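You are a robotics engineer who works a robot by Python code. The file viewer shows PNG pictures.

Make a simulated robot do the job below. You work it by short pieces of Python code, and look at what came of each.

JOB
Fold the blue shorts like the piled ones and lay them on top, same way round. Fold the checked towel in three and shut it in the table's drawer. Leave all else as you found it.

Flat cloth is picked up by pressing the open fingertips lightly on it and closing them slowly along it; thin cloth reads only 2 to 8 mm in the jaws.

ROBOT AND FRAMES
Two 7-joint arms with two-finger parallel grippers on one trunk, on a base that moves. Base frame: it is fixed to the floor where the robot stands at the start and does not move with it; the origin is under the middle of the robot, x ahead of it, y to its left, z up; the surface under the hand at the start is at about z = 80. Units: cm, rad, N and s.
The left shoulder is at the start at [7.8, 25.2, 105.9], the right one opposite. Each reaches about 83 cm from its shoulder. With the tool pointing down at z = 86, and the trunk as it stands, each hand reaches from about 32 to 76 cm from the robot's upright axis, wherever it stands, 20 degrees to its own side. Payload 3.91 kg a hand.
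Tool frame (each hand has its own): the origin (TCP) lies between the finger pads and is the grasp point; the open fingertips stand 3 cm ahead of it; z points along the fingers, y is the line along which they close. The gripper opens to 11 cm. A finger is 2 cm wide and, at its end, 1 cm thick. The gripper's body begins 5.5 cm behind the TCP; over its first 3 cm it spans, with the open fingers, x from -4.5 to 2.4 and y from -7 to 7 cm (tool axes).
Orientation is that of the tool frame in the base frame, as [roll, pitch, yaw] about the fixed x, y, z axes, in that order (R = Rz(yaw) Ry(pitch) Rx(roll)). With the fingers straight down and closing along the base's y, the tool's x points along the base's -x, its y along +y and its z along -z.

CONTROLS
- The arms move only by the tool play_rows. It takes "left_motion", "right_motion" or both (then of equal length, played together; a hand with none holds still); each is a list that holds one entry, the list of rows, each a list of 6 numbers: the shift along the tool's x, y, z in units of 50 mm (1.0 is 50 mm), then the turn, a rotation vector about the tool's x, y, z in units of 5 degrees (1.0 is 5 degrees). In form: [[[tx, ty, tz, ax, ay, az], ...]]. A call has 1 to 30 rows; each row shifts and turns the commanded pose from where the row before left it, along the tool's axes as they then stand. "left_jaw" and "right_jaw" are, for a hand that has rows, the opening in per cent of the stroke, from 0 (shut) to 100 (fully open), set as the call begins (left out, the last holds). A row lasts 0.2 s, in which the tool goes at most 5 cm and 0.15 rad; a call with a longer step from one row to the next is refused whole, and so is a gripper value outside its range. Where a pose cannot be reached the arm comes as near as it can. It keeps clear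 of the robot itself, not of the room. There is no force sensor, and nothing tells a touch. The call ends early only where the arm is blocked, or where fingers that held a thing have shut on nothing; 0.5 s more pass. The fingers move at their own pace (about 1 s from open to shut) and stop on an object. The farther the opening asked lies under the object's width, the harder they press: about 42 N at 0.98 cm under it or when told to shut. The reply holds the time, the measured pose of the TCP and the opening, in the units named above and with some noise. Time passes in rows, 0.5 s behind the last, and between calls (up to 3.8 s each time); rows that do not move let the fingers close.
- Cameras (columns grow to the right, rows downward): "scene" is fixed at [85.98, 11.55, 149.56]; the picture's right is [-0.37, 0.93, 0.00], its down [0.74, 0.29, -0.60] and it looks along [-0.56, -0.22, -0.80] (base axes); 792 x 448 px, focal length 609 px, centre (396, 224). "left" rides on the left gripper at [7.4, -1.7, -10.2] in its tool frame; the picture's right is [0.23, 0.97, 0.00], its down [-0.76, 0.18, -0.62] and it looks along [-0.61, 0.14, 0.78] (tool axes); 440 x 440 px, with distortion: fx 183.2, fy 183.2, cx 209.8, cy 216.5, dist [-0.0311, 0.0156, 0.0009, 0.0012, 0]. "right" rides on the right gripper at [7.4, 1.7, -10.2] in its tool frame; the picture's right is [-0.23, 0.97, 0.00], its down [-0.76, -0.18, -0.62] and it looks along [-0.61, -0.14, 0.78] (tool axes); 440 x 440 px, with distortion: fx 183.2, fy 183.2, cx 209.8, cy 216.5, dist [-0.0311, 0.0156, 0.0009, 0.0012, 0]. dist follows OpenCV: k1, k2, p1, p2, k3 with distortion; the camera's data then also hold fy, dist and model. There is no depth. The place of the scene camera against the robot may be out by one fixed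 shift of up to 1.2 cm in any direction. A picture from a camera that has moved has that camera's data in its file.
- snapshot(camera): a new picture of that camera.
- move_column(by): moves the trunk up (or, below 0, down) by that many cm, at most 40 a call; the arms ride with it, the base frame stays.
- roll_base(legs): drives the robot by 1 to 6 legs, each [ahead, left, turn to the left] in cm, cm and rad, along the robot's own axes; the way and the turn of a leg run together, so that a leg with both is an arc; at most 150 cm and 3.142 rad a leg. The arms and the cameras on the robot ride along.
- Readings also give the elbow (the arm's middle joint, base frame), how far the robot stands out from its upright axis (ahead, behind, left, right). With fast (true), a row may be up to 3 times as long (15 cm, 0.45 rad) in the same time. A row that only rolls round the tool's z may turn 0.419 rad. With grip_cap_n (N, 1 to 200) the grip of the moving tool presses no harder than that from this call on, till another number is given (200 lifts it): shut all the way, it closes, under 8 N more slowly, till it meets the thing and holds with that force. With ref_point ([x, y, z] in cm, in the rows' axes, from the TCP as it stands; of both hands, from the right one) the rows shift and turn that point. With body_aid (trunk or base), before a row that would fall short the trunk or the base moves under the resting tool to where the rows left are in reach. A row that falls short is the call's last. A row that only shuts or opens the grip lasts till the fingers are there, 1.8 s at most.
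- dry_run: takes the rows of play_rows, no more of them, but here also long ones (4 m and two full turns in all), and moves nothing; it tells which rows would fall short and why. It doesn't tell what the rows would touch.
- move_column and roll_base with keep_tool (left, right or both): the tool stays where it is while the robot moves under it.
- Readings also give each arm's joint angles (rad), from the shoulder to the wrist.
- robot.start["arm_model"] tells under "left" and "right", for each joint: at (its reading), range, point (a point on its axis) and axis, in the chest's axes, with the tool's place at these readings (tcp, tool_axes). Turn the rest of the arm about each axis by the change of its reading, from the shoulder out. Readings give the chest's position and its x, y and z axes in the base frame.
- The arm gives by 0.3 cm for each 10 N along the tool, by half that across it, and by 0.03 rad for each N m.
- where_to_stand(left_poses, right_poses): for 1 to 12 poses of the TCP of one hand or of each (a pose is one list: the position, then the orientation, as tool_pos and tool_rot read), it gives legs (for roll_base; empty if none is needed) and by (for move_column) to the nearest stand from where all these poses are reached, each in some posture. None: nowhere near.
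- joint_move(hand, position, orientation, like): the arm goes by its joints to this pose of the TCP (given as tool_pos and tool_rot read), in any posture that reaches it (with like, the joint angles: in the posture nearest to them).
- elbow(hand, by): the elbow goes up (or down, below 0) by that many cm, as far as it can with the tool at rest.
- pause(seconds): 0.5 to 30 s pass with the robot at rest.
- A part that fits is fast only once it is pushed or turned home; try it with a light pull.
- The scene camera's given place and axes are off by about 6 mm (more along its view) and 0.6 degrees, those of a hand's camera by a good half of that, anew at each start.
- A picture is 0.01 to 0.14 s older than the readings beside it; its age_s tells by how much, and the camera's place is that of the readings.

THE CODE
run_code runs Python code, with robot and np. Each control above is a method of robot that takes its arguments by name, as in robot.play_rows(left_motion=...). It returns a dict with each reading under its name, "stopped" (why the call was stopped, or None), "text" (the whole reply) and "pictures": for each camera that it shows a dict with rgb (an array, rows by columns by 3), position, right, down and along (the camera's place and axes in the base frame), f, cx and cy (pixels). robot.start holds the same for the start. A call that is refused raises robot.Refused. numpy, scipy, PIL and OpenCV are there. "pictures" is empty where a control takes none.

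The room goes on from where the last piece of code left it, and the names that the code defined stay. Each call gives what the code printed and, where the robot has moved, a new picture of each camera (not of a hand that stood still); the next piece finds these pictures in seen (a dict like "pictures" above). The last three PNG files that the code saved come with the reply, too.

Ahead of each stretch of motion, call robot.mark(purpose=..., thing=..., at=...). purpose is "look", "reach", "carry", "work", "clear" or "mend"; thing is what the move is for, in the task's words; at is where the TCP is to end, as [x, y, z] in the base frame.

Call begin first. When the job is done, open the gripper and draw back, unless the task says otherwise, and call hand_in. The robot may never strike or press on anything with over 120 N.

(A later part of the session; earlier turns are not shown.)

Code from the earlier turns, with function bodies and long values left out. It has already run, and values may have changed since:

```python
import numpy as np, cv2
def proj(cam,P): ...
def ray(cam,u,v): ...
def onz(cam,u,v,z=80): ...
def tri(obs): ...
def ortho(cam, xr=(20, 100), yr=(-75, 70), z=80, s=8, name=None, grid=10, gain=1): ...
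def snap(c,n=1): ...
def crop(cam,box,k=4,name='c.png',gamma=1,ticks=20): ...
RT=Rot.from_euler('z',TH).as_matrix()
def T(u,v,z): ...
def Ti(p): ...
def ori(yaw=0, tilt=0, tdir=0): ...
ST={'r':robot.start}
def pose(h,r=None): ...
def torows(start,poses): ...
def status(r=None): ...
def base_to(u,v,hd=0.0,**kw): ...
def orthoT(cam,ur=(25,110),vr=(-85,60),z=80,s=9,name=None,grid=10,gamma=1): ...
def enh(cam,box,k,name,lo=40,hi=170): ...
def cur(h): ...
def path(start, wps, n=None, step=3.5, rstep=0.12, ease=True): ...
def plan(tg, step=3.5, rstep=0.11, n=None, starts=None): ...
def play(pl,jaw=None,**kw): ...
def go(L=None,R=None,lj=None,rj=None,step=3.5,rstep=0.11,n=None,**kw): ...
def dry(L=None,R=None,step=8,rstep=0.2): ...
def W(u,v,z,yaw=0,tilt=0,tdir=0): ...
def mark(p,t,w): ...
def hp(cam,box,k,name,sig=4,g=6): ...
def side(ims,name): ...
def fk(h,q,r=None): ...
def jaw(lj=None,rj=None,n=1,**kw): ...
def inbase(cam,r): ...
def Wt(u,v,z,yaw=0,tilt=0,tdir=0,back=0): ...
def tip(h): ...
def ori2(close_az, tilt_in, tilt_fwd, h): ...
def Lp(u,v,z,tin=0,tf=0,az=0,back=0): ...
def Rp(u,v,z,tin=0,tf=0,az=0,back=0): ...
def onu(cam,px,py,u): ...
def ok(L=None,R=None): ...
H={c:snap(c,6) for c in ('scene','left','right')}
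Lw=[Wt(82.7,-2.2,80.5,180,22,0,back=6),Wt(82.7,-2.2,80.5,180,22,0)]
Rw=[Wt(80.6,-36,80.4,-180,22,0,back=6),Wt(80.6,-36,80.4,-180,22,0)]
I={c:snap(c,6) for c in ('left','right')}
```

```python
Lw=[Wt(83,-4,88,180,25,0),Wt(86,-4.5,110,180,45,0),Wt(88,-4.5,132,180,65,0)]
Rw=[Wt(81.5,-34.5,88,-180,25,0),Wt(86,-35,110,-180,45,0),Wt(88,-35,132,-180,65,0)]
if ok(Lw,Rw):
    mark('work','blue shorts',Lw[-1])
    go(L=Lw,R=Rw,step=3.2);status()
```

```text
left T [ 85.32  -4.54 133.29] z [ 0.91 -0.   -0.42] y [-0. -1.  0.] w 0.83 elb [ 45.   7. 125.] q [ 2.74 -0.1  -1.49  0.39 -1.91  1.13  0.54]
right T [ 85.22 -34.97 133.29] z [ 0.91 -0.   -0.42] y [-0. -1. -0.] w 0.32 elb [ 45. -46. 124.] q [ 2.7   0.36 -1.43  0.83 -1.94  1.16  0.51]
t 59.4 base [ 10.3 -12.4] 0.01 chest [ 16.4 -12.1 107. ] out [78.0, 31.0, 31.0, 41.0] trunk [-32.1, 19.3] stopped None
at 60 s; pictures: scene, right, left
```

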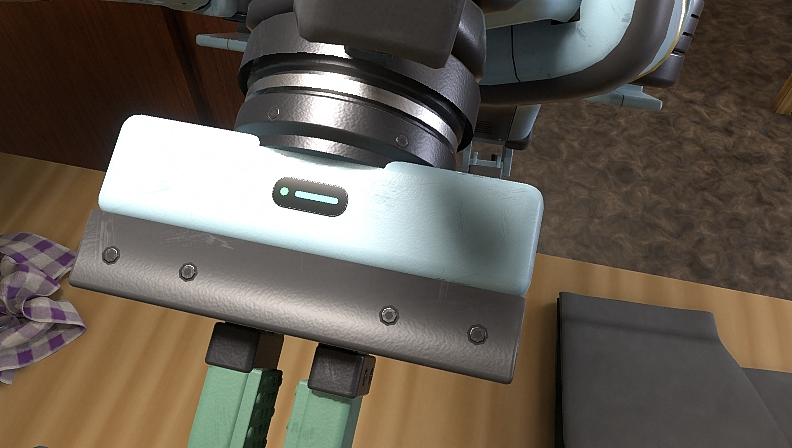

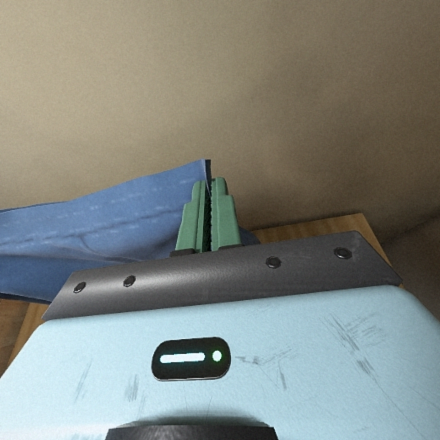

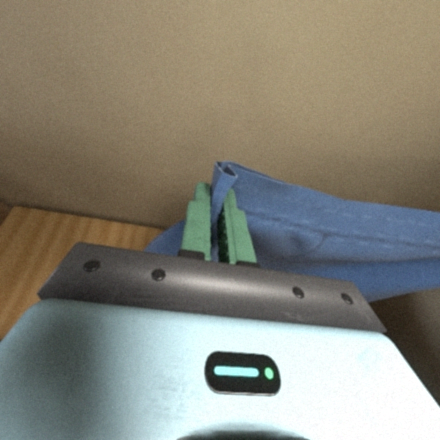

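```python
def ZX(u,v,z,zd,xd,back=0):
    zd=np.array(zd,float);zd/=np.linalg.norm(zd);xd=np.array(xd,float);xd-=zd*(xd@zd);xd/=np.linalg.norm(xd)
    R=RT@np.stack([xd,np.cross(zd,xd),zd],1);return (T(u,v,z)-(3+back)*R[:,2],R)
def mir(a): return (a[0],-a[1],a[2])
seq=[(87,127,(.85,-.12,-.5),(0,0,1)),(70,108.5,(.5,-.55,-.65),(0,0,1)),(55,93.5,(0.05,-.65,-.75),(-.7,0,.7)),(41.5,82.2,(-.27,-.33,-.9),(-1,0,0))]
Lw=[ZX(u,-4.8,z,zd,xd) for u,z,zd,xd in seq];Rw=[ZX(u,-35.3,z,mir(zd),mir(xd)) for u,z,zd,xd in seq]
if ok(Lw,Rw):
    mark('work','blue shorts',Lw[-1])
    go(L=Lw,R=Rw,step=3.2,rstep=0.13);status()
```

```text
left off by [-0.06 -0.14  0.08] 0.016
right off by [-0.15  0.17 -0.07] 0.014
left T [42.25 -3.95 84.99] z [-0.27 -0.34 -0.9 ] y [-0.01  0.93 -0.35] w 0.43 elb [ 44.  33. 102.] q [ 1.97  0.73 -1.53  2.31 -1.42  1.25 -1.66]
right T [ 42.16 -36.13  84.84] z [-0.27  0.34 -0.9 ] y [0.   0.93 0.36] w 0.31 elb [ 30. -68. 103.] q [ 1.81  1.29 -1.36  2.37 -1.29  1.39 -2.15]
t 70.6 base [ 10.3 -12.4] 0.01 chest [ 16.4 -12.1 107. ] out [44.0, 31.0, 51.0, 63.0] trunk [-32.1, 19.3] stopped None
at 71 s; pictures: scene, right, left
```

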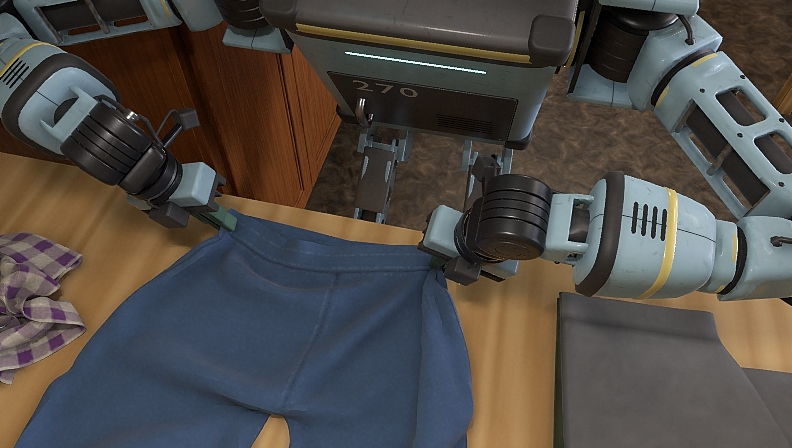

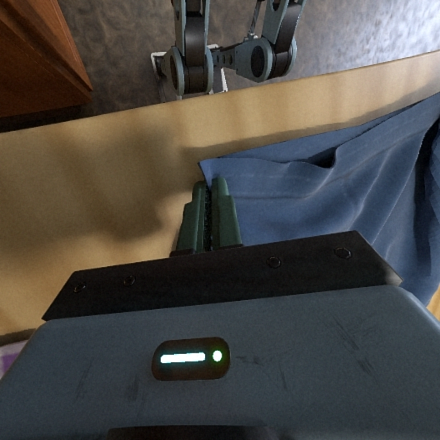

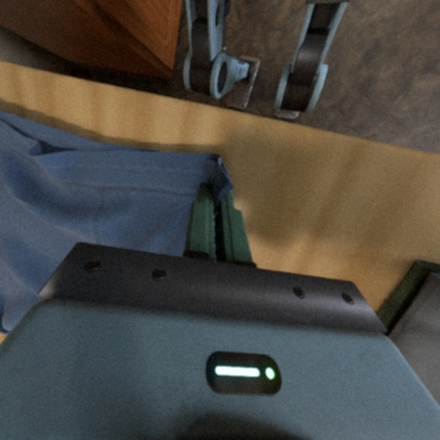

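```python
J={c:snap(c,4) for c in ('scene','left','right')}
orthoT(J['scene'],(30,80),(-65,25),80.5,14,'a.png',5,0.6)
side([crop(J['left'],(0,80,300,340),2.6,None,0.55),crop(J['right'],(140,60,440,320),2.6,None,0.55)],'b.png')
```

```text
at 71 s; pictures: a.png, b.png
```

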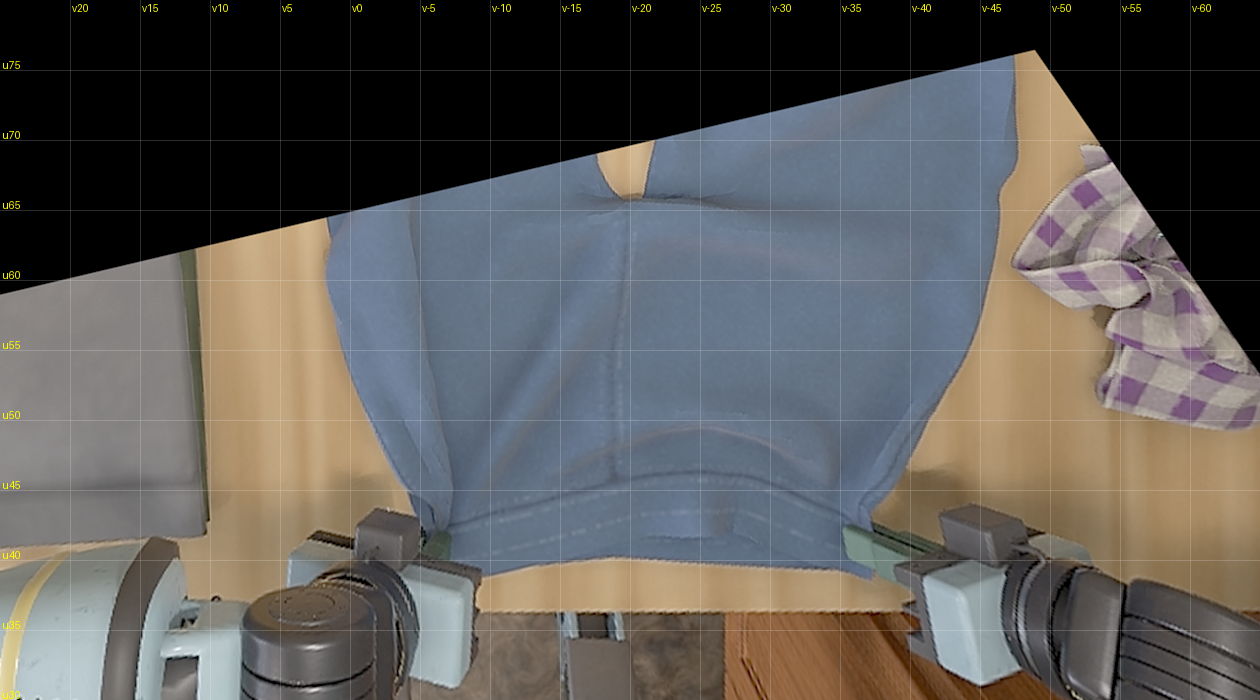

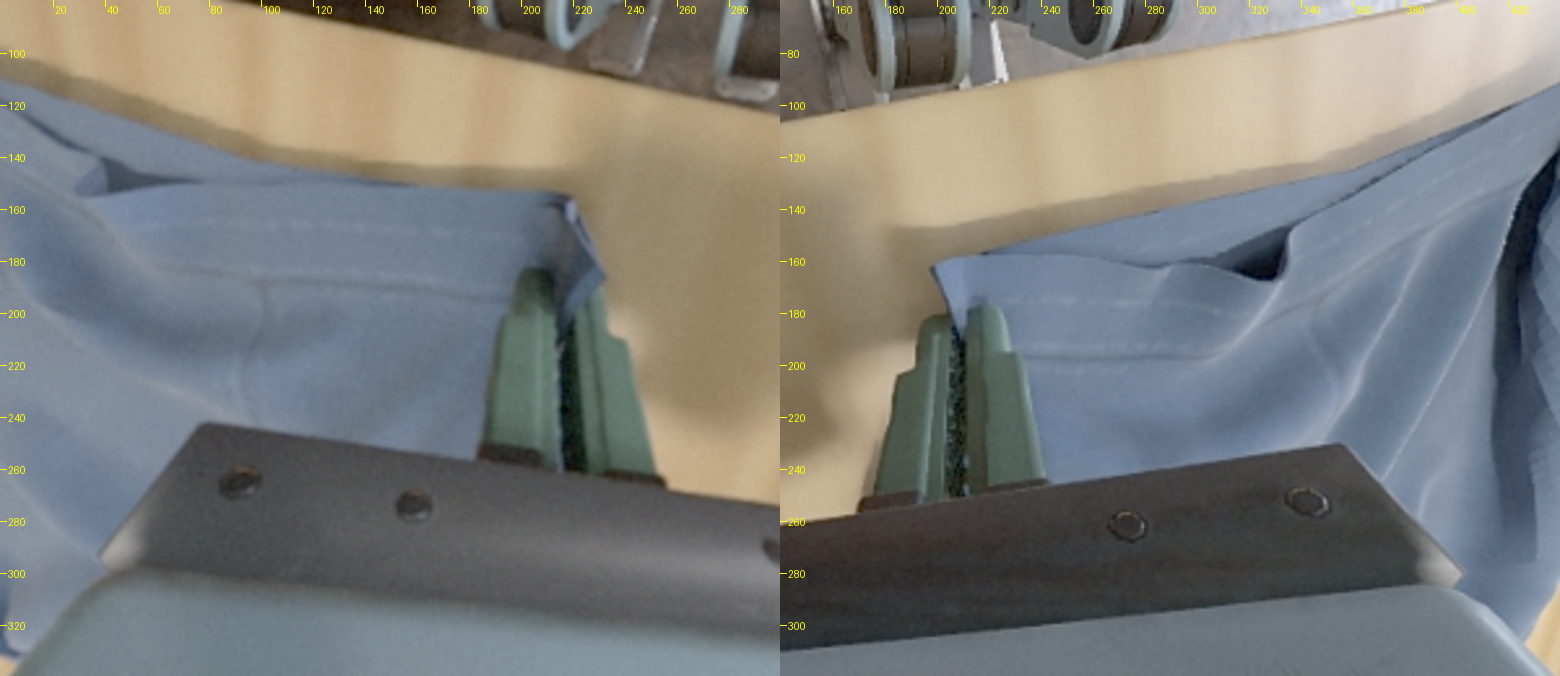

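```python
mark('clear','blue shorts',Wt(43,-3,90,0,20,-130))
jaw(lj=32,rj=32)
pL,RL=cur('left');pR,RR=cur('right')
Lw=[(pL+np.array([0,0,5.])-2*RL[:,2],RL),Wt(68,2,106,30,5,0)]
Rw=[(pR+np.array([0,0,5.])-2*RR[:,2],RR),Wt(68,-40,106,-30,5,0)]
if ok(Lw,Rw):
    mark('reach','blue shorts',Lw[-1])
    go(L=Lw,R=Rw,lj=64,rj=64,rstep=0.13);status()
K={c:snap(c,6) for c in ('scene','left','right')}
side([orthoT(K['left'],(50,105),(-45,25),80.4,11,None,5,0.7),orthoT(K['right'],(50,105),(-65,5),80.4,11,None,5,0.7)],'a.png')
```

```text
t 71.2 widths 3.53 3.51 z 85.0 84.84
left T [ 67.71   1.97 109.  ] z [ 0.09  0.   -1.  ] y [-0.5   0.87 -0.04] w 7.04 elb [ 47.  24. 118.] q [ 2.52  0.42 -1.5   1.32 -1.35  1.82 -1.68]
right T [ 67.7  -40.   109.01] z [ 0.08 -0.   -1.  ] y [0.5  0.87 0.04] w 7.0 elb [ 43. -57. 116.] q [ 2.54  0.73 -1.52  1.4  -1.38  1.87 -1.9 ]
t 74.4 base [ 10.3 -12.4] 0.01 chest [ 16.3 -12.1 107. ] out [62.0, 31.0, 43.0, 52.0] trunk [-32.1, 19.3] stopped None
at 74 s; pictures: scene, right, left, a.png
```

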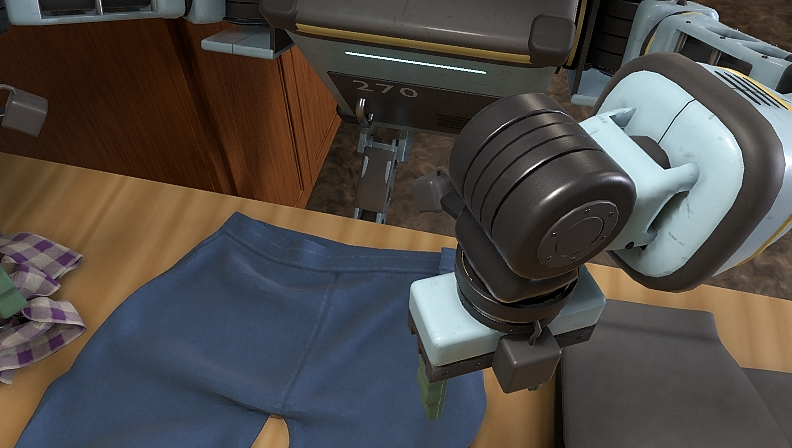

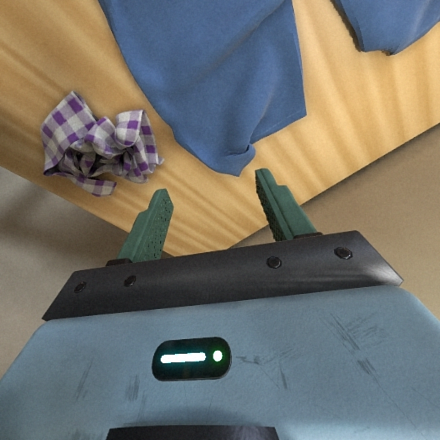

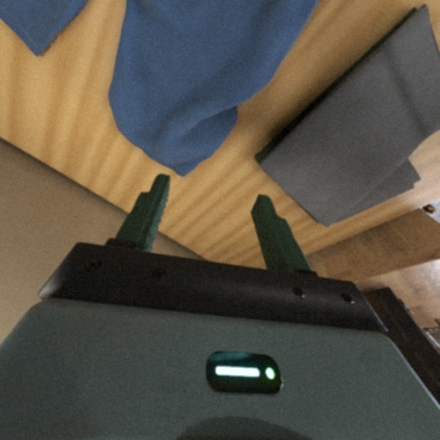

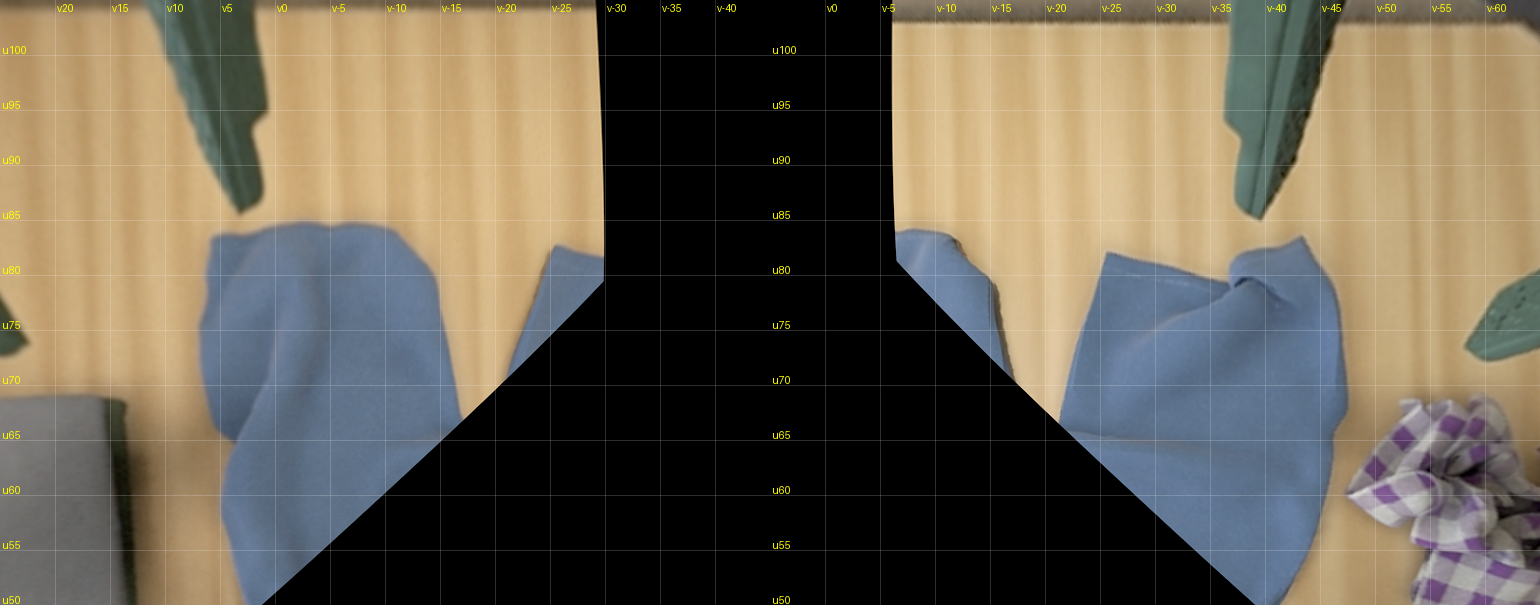

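```python
K={c:snap(c,12) for c in ('scene','left','right')}
side([crop(K['left'],(90,0,330,200),3.5,None,0.6),crop(K['right'],(100,0,440,200),3.2,None,0.6)],'a.png')
side([hp(K['left'],(90,0,330,200),3.5,None,3,7),hp(K['right'],(100,0,440,200),3.2,None,3,7)],'b.png')
orthoT(K['scene'],(30,80),(-65,25),80.5,14,'c.png',5,0.6)
```

```text
at 74 s; pictures: a.png, b.png, c.png
```

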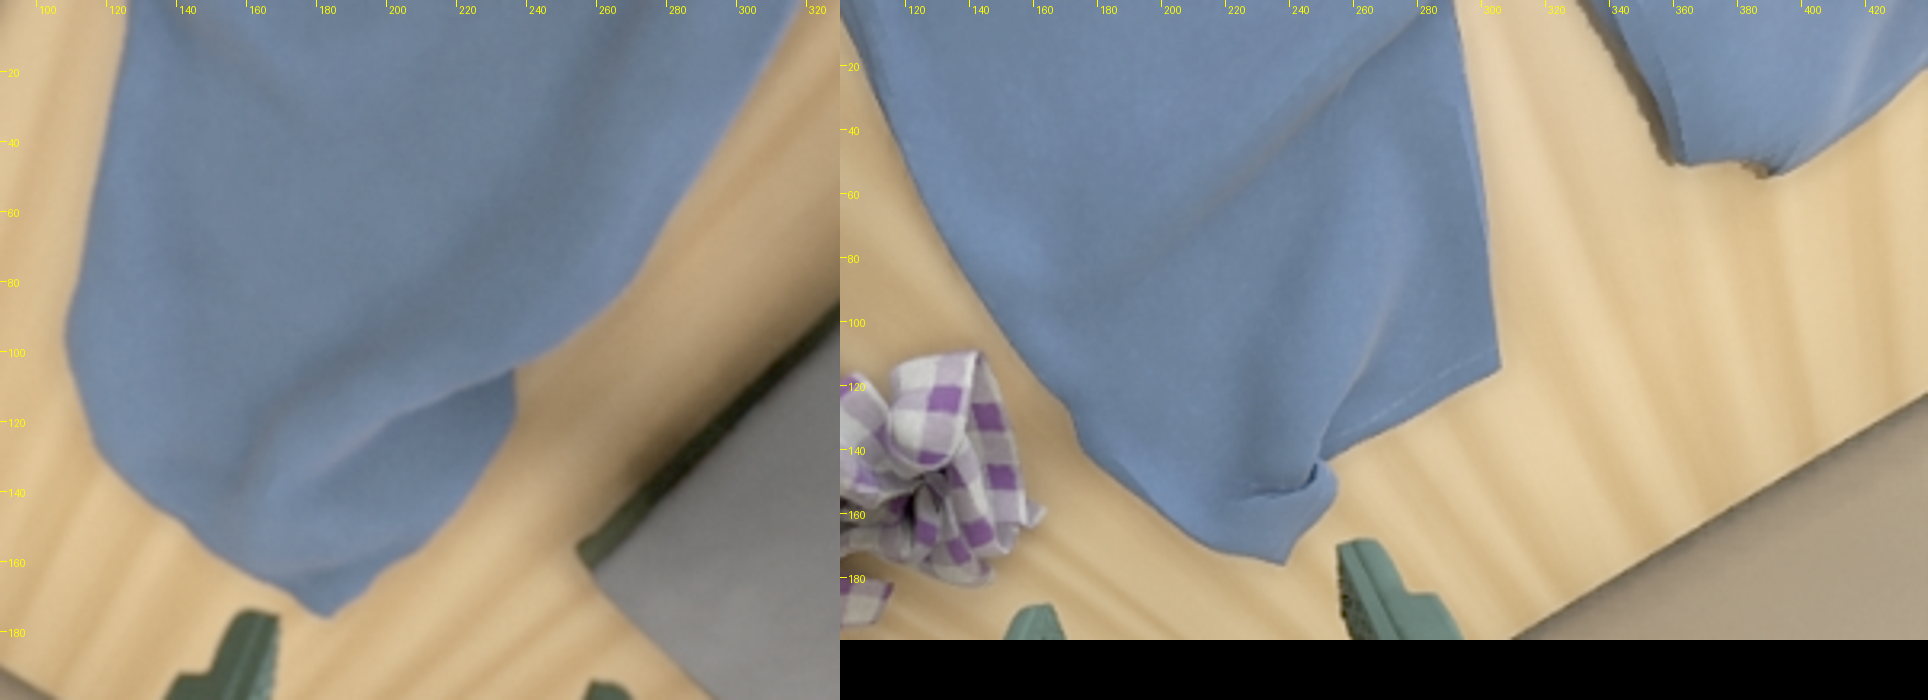

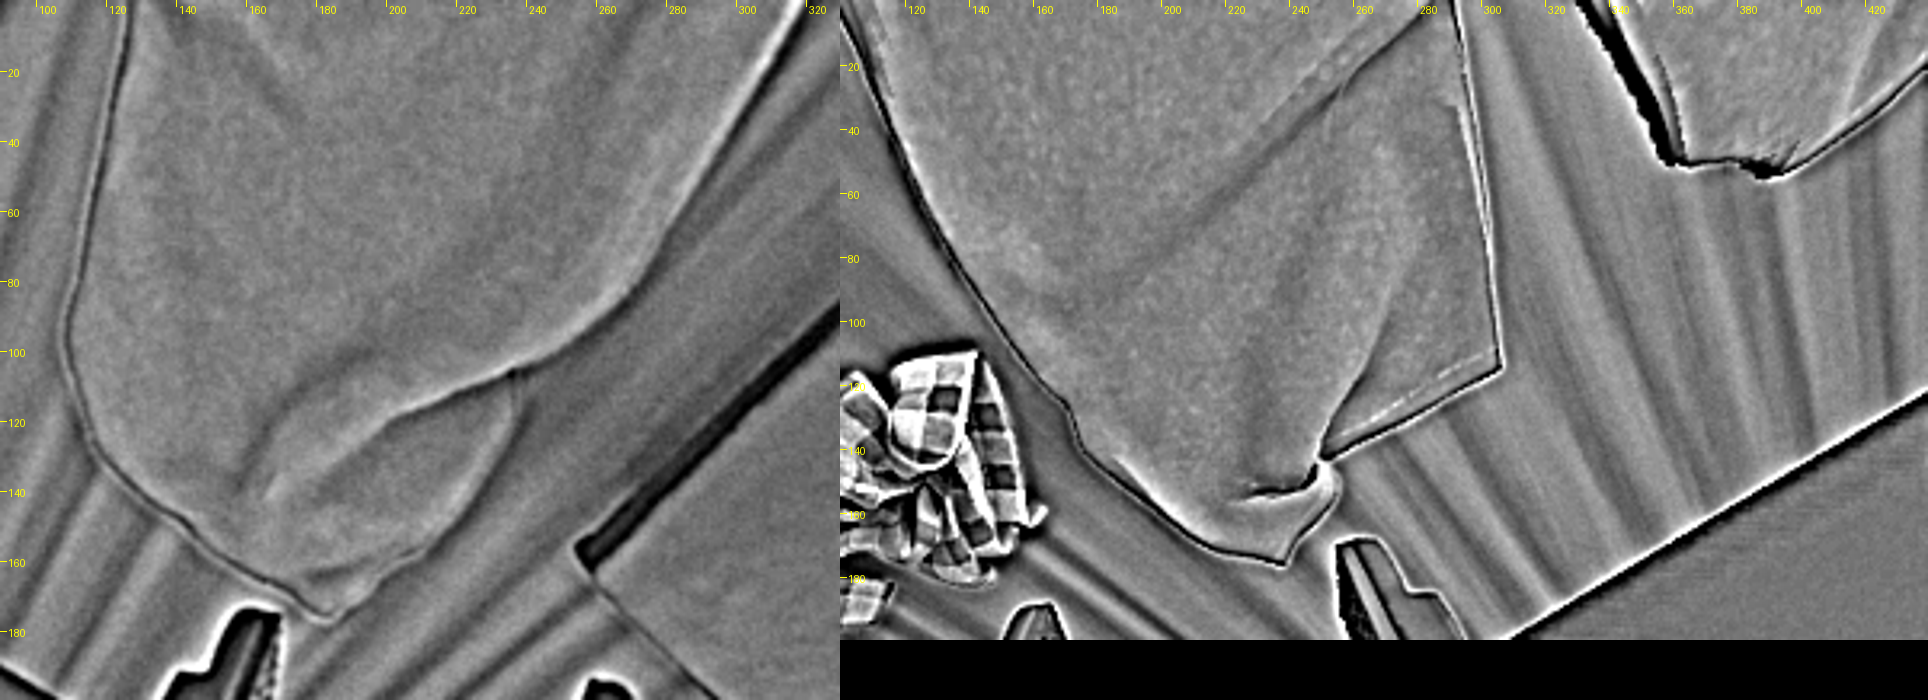

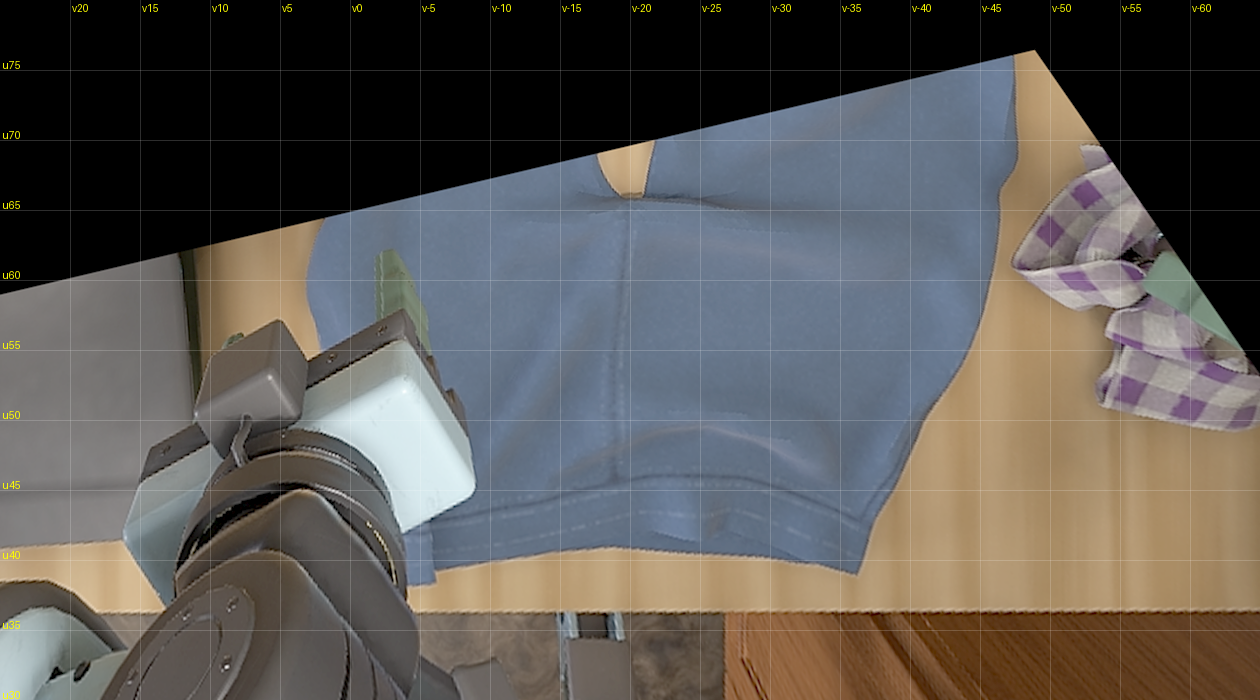

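```python
mark('reach','blue shorts',Wt(81,4,92,180,15,0))
base_to(12,-1.5)
Lw=[Wt(77,9,100,110,10,0),Wt(80,4.5,90,180,15,0)]
Rw=[Wt(77,-38,100,-110,10,0),Wt(80,-43,90,-170,15,10)]
if ok(Lw,Rw):
    go(L=Lw,R=Rw,rstep=0.14);status()
M={c:snap(c,8) for c in ('scene','left','right')}
side([orthoT(M['left'],(65,95),(-22,18),80.8,19,None,2,0.6),orthoT(M['right'],(65,95),(-58,-18),80.8,19,None,2,0.6)],'a.png')
```

```text
left T [79.23  4.63 92.95] z [ 0.26  0.   -0.96] y [ 0.01 -1.   -0.  ] w 7.04 elb [ 53.  27. 111.] q [ 2.31  0.18 -1.71  1.09 -1.58  1.39  0.92]
right T [ 79.34 -42.99  92.93] z [ 0.26  0.05 -0.97] y [ 0.18 -0.98 -0.  ] w 7.0 elb [ 44. -49. 109.] q [ 2.27  0.83 -1.64  1.1  -1.53  1.37  0.09]
t 80.5 base [12.3 -1.1] -0.002 chest [ 18.1  -1.4 106.9] out [74.0, 31.0, 35.0, 54.0] trunk [-32.1, 19.3] stopped None
at 80 s; pictures: scene, right, left, a.png
```

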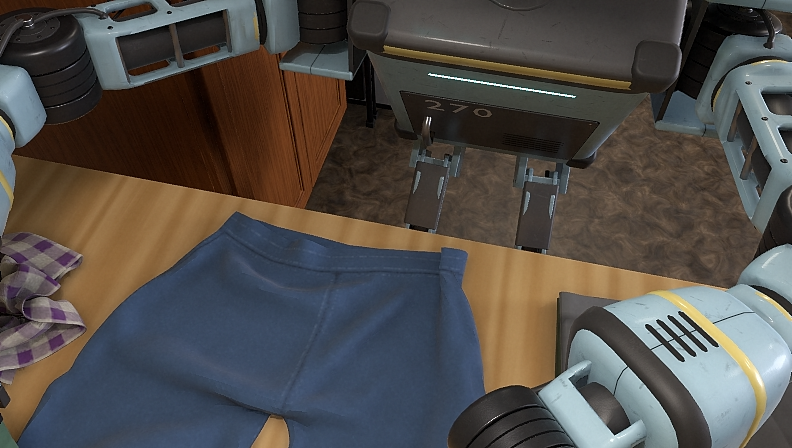

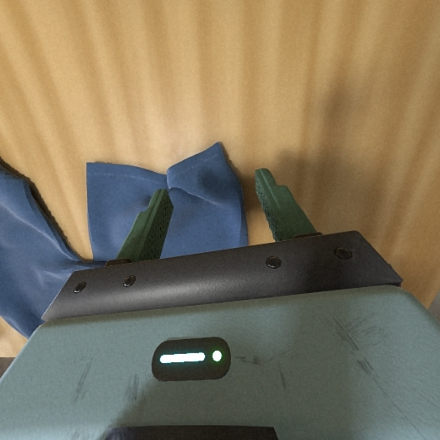

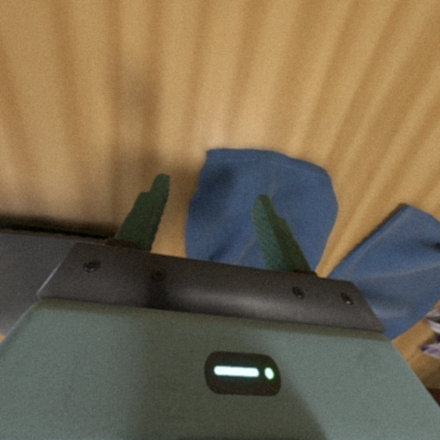

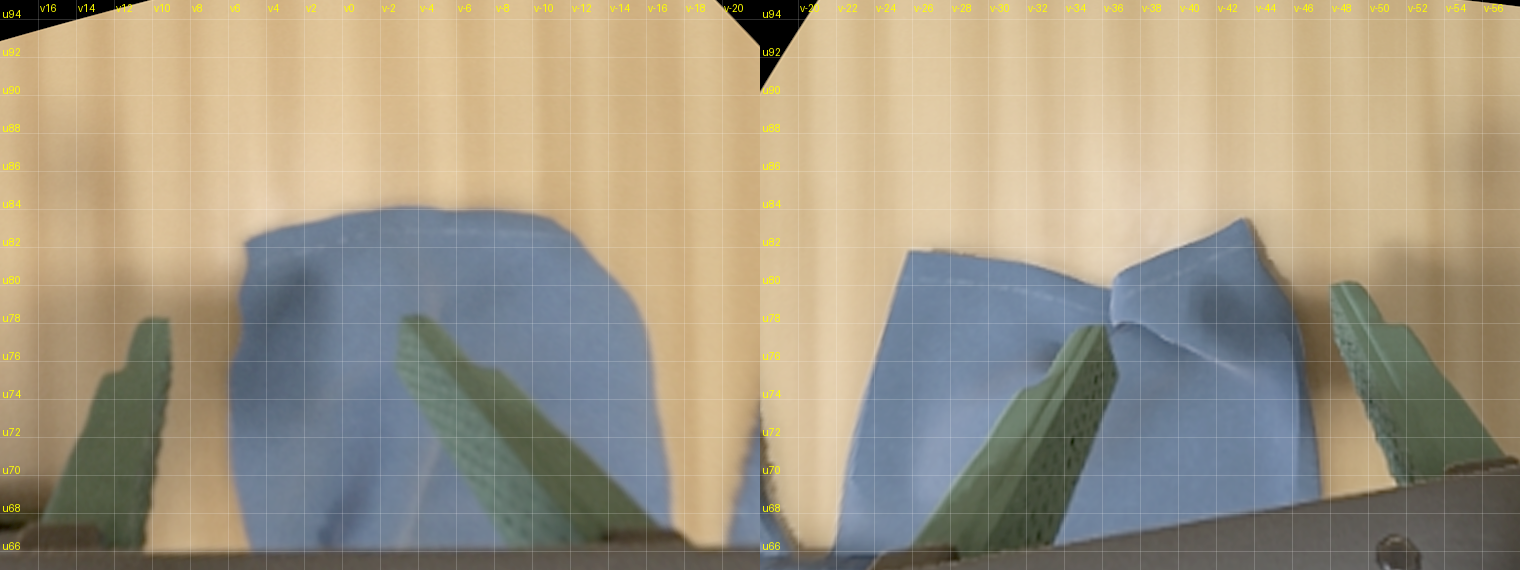

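```python
side([crop(M['left'],(170,130,440,330),3.4,None,0.55),crop(M['right'],(0,125,270,325),3.4,None,0.55)],'a.png')
orthoT(M['scene'],(30,80),(-55,20),80.5,16,'b.png',5,0.6)
```

```text
at 80 s; pictures: a.png, b.png
```

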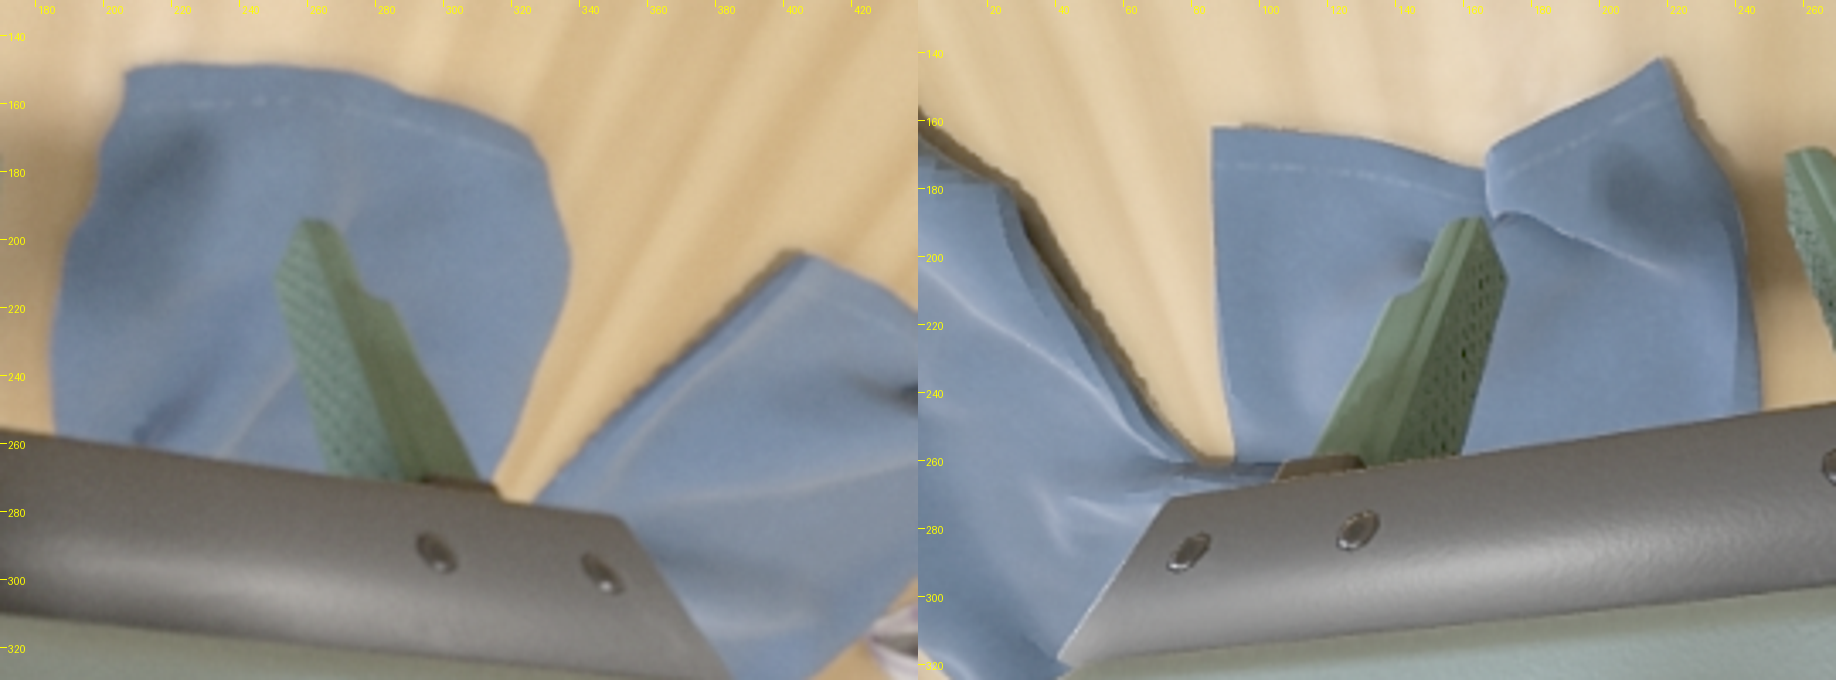

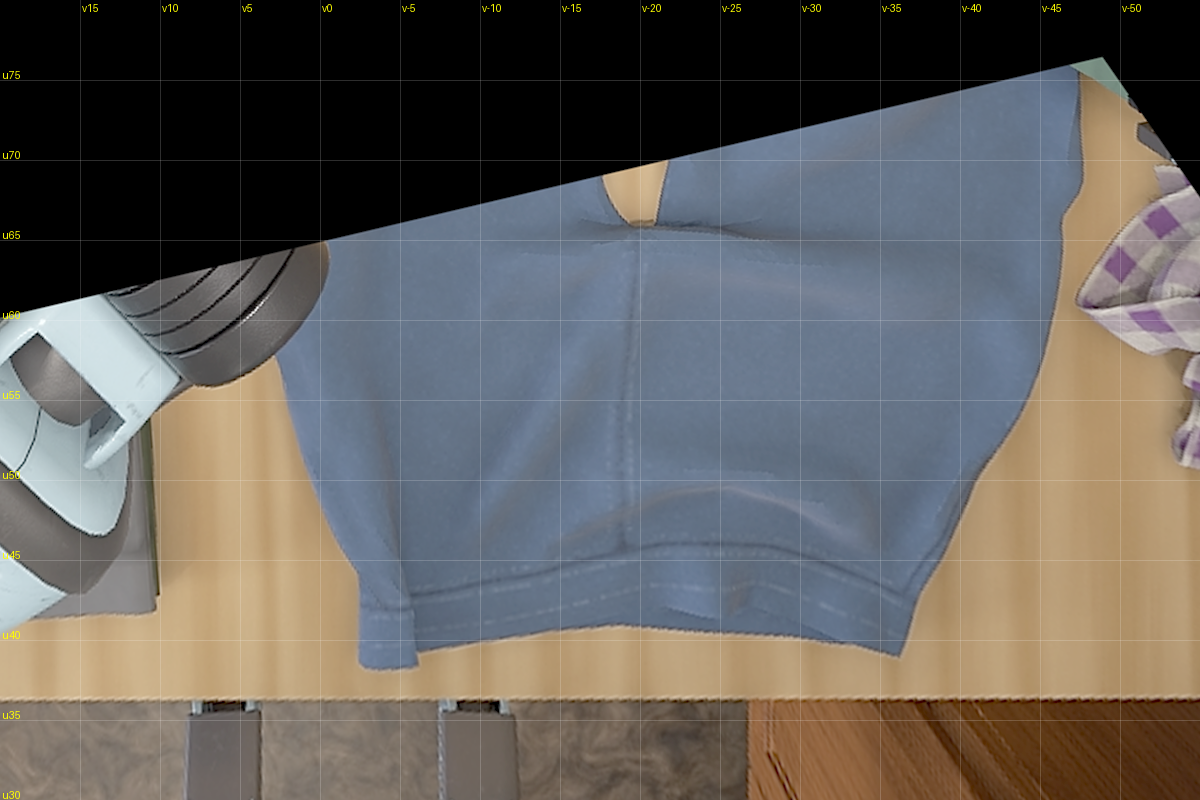

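```python
Lw=[Wt(80,3.3,80.25,180,15,0)];Rw=[Wt(80.5,-43.2,79.9,-165,15,15)]
mark('reach','blue shorts',Rw[-1])
go(L=Lw,R=Rw,step=2.6);print(tip('left'),tip('right'))
mark('work','blue shorts',Rw[-1])
jaw(lj=0,rj=0);print(tip('left'),tip('right'))
```

```text
left off by [0.03 0.16 0.42] 0.008
right off by [0.04 0.16 0.13] 0.004
[80.04762513  3.45042507 80.67631842] [ 80.53971834 -43.0276294   80.03317553]
t 87.2 widths 0.61 0.47 z 83.59 83.0
[80.01155314  3.36720475 80.69239705] [ 80.53611597 -43.06402804  80.10789828]
at 87 s; pictures: scene, right, left
```

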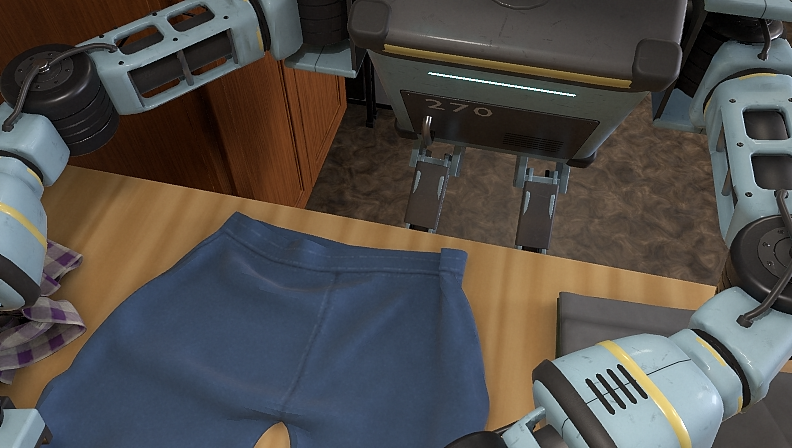

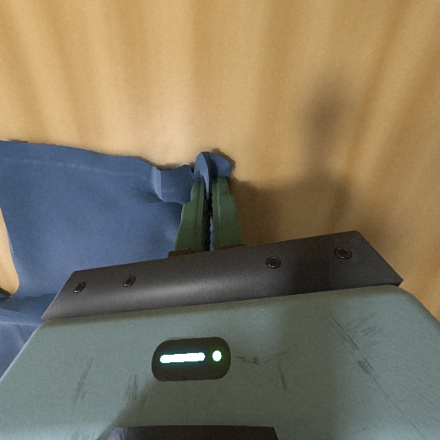

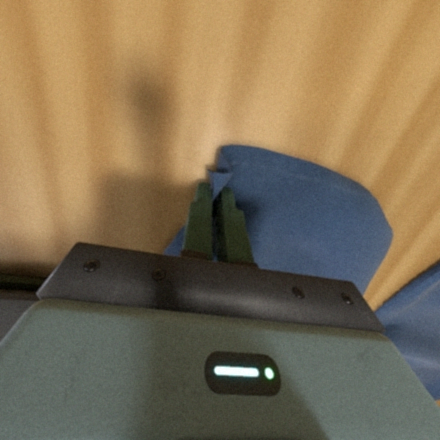

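```python
Lw=[Wt(80.3,5.2,84,180,15,0),Wt(80.3,7,81.3,180,15,0)];Rw=[Wt(80.5,-45,84,-170,15,10),Wt(80.3,-46.5,81.5,-175,15,5)]
mark('work','blue shorts',Lw[-1])
go(L=Lw,R=Rw,step=1.5)
mark('clear','blue shorts',Wt(79,7,88,180,15,0))
jaw(lj=50)
Lw=[Wt(79.5,7,87,180,14,0),Wt(68,6,98,175,10,0)]
mark('reach','blue shorts',Lw[-1])
go(L=Lw,lj=64);status()
N={c:snap(c,8) for c in ('scene','left','right')}
side([orthoT(N['left'],(45,95),(-28,22),80.8,14,None,5,0.6),orthoT(N['scene'],(30,80),(-55,15),80.8,14,None,5,0.6)],'a.png')
```

```text
t 89.8 widths 5.51 0.45 z 84.22 84.43
left T [ 67.46   6.14 100.93] z [ 0.17  0.   -0.98] y [-0.09 -1.   -0.02] w 7.0 elb [ 50.  33. 117.] q [ 2.48  0.39 -1.63  1.57 -1.42  1.58  1.09]
right T [ 79.55 -46.45  84.42] z [ 0.26  0.02 -0.97] y [ 0.09 -1.    0.  ] w 0.45 elb [ 44. -49. 105.] q [ 2.11  0.84 -1.63  1.02 -1.57  1.23  0.09]
t 92.0 base [12.3 -1.1] -0.002 chest [ 18.1  -1.4 107. ] out [75.0, 31.0, 41.0, 54.0] trunk [-32.1, 19.3] stopped None
at 92 s; pictures: scene, right, left, a.png
```

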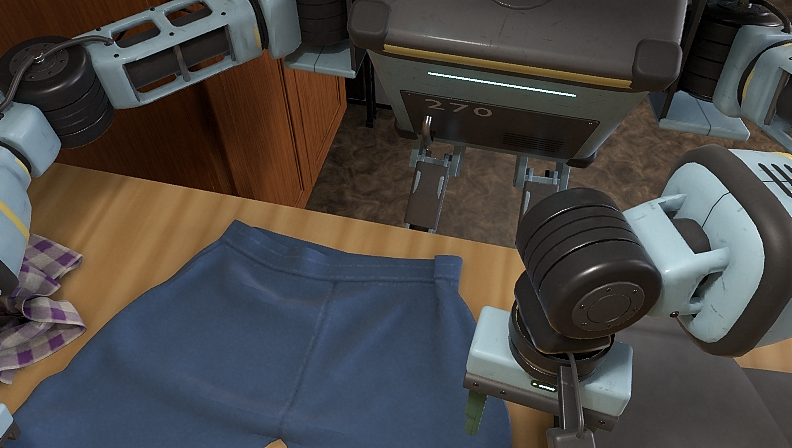

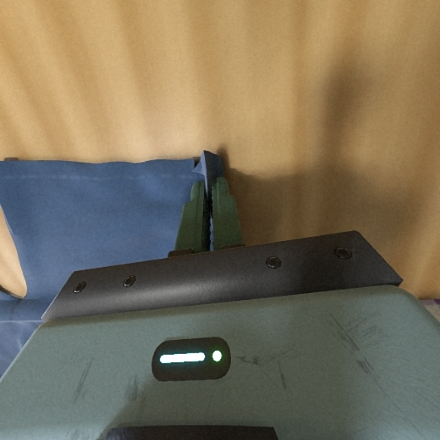

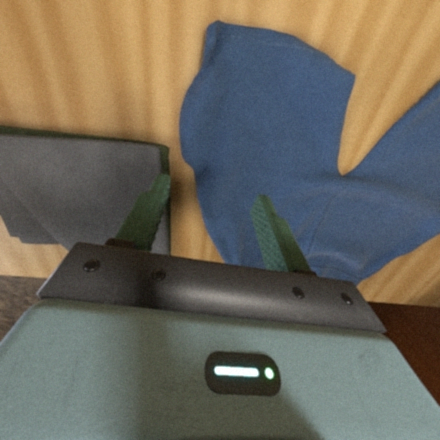

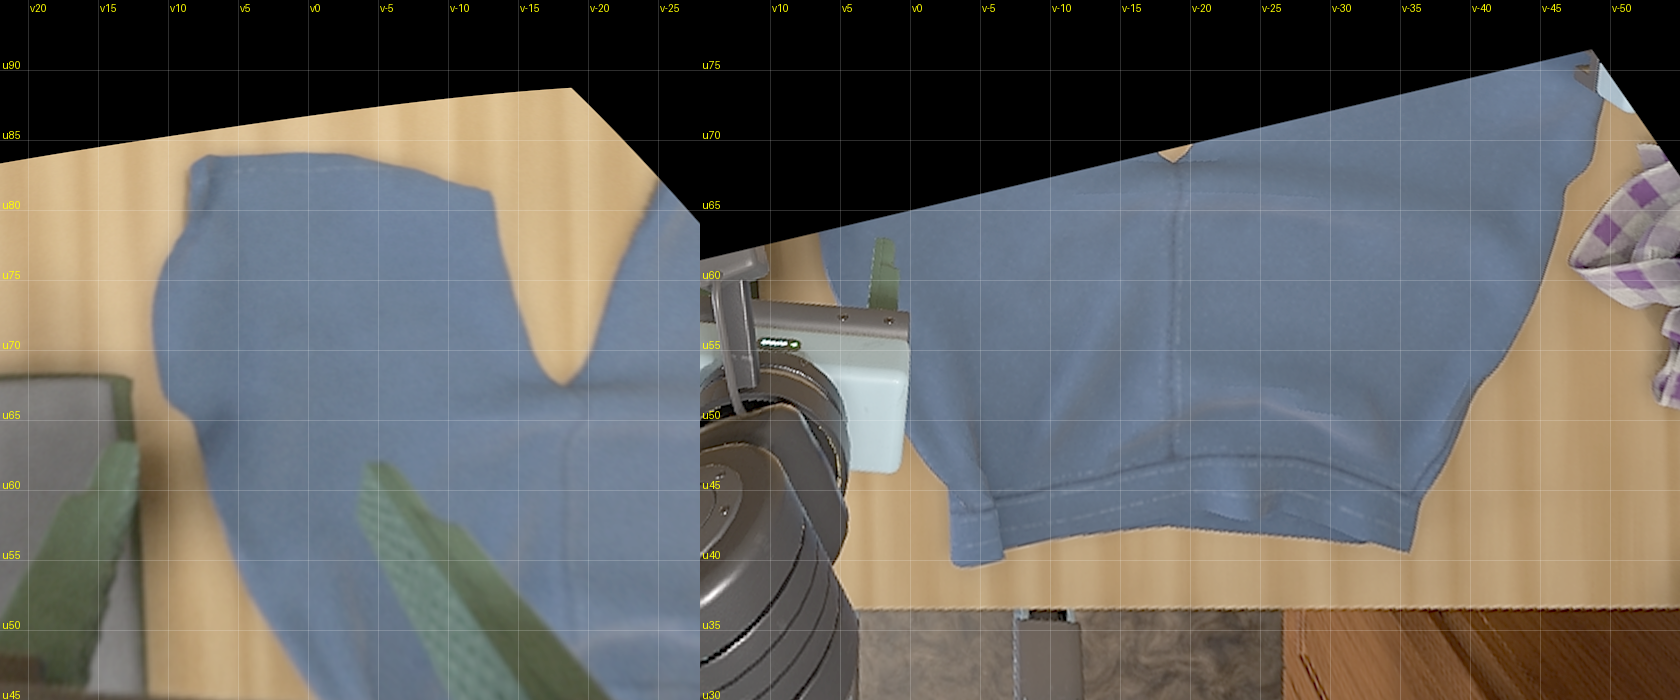

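```python
Lw=[Wt(55,1,97,120,5,-120),Wt(43.5,-3.5,88,30,15,-150)]
if ok(Lw):
    mark('reach','blue shorts',Lw[-1])
    go(L=Lw,rstep=0.14);status()
O={c:snap(c,8) for c in ('scene','left')}
side([crop(O['left'],(60,60,330,260),4,None,0.55),crop(N['scene'],(400,230,500,330),8,None,0.55)],'a.png')
```

```text
left T [44.18 -3.05 90.86] z [-0.22 -0.13 -0.97] y [-0.5   0.87 -0.  ] w 7.0 elb [ 53.  30. 105.] q [ 2.09  0.27 -1.43  2.08 -1.36  1.52 -0.8 ]
right T [ 79.56 -46.44  84.42] z [ 0.26  0.02 -0.97] y [ 0.09 -1.    0.  ] w 0.45 elb [ 44. -49. 105.] q [ 2.11  0.84 -1.63  1.02 -1.57  1.23  0.09]
t 96.4 base [12.3 -1.1] -0.002 chest [ 18.1  -1.4 107. ] out [75.0, 31.0, 37.0, 54.0] trunk [-32.1, 19.3] stopped None
at 96 s; pictures: scene, left, a.png
```

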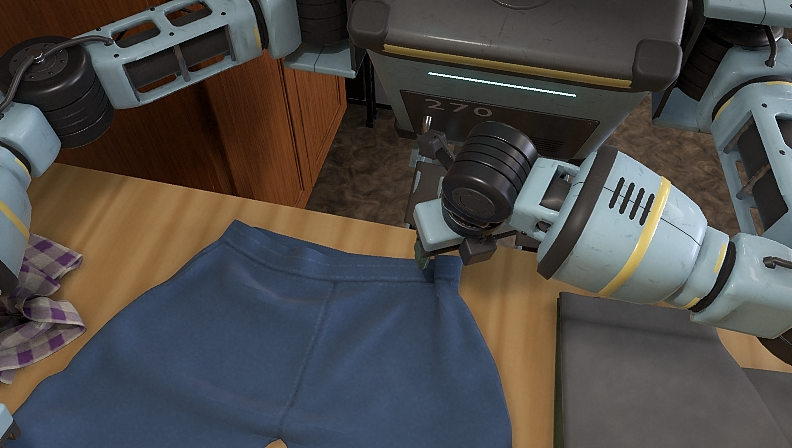

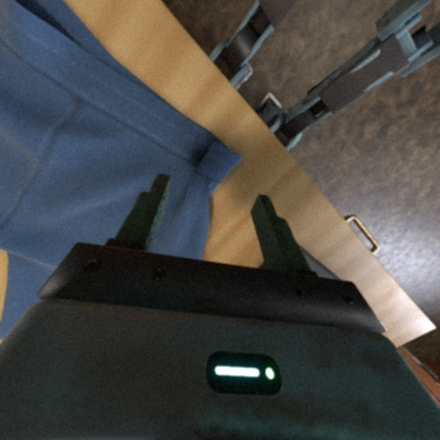

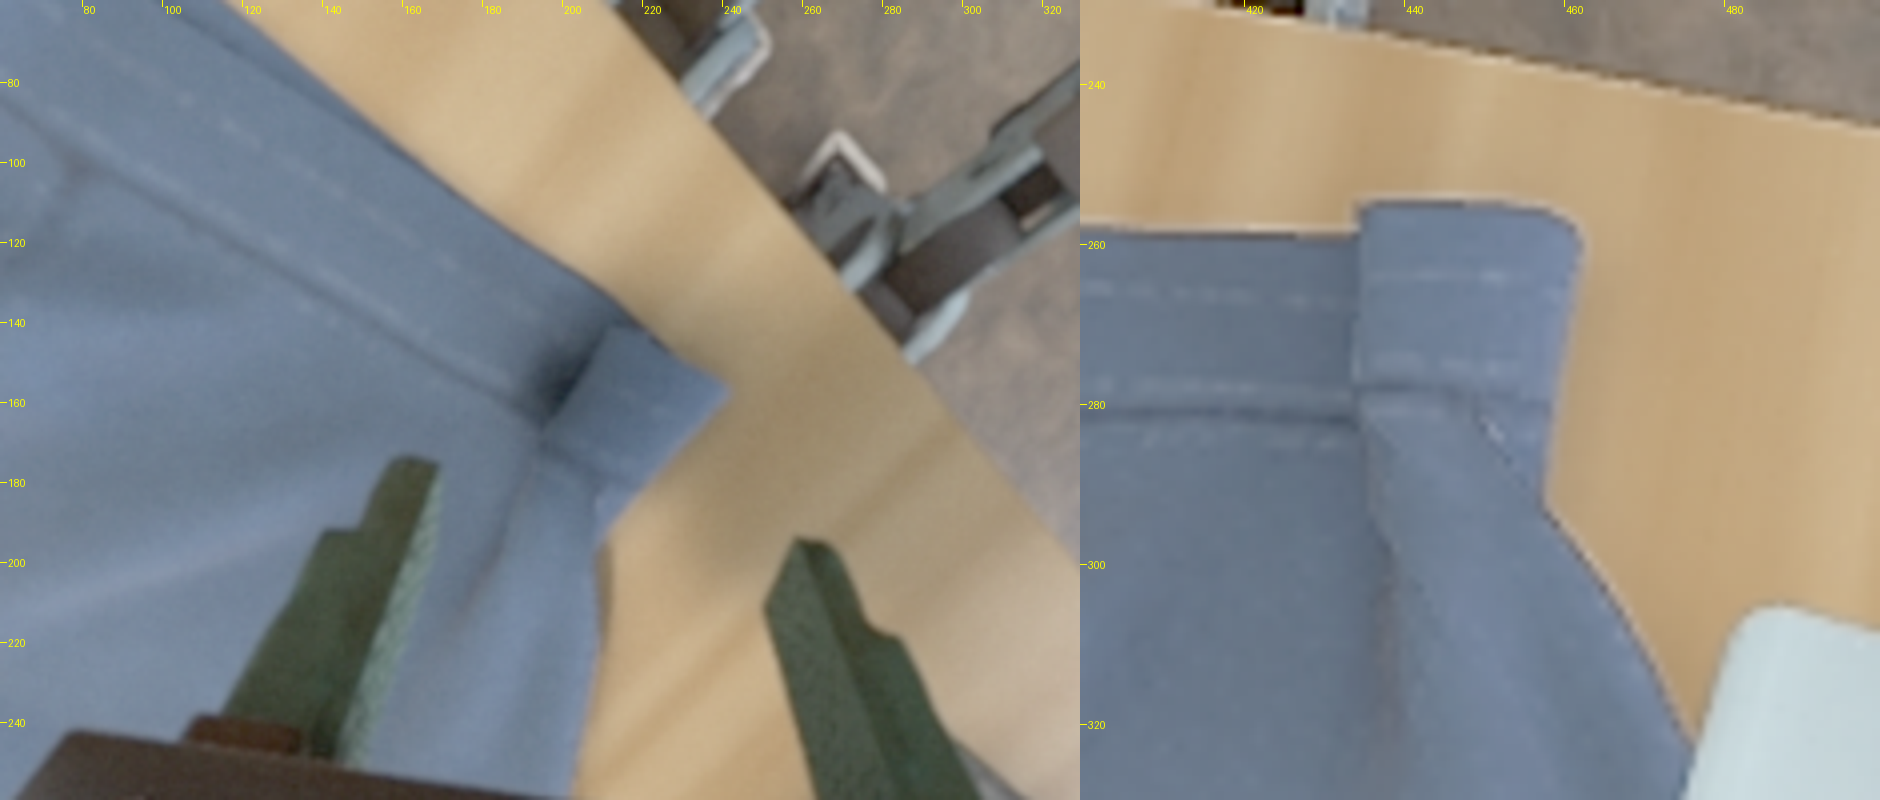

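```python
Lw=[Wt(42.6,-3.2,83.5,0,12,180),Wt(42.6,-1.6,81.3,0,12,180),Wt(42.6,0.3,80.8,0,12,180),Wt(42.6,3,80.85,0,12,180),Wt(43,3.5,86,0,12,180)]
mark('work','blue shorts',Lw[-1])
go(L=Lw,step=1.5);status()
P={c:snap(c,4) for c in ('scene','left')}
side([crop(P['left'],(0,60,330,260),3,None,0.55),orthoT(P['scene'],(30,80),(-55,15),80.8,12,None,5,0.6)],'a.png')
```

```text
left T [43.62  3.59 88.94] z [-0.21 -0.   -0.98] y [-0.  1. -0.] w 7.0 elb [ 52.  34. 105.] q [ 2.09  0.41 -1.47  2.21 -1.36  1.61 -1.32]
right T [ 79.56 -46.44  84.41] z [ 0.26  0.02 -0.97] y [ 0.09 -1.    0.  ] w 0.45 elb [ 44. -49. 105.] q [ 2.11  0.84 -1.63  1.02 -1.57  1.23  0.09]
t 99.9 base [12.3 -1.1] -0.002 chest [ 18.1  -1.4 107. ] out [75.0, 31.0, 42.0, 54.0] trunk [-32.1, 19.3] stopped None
at 100 s; pictures: scene, left, a.png
```

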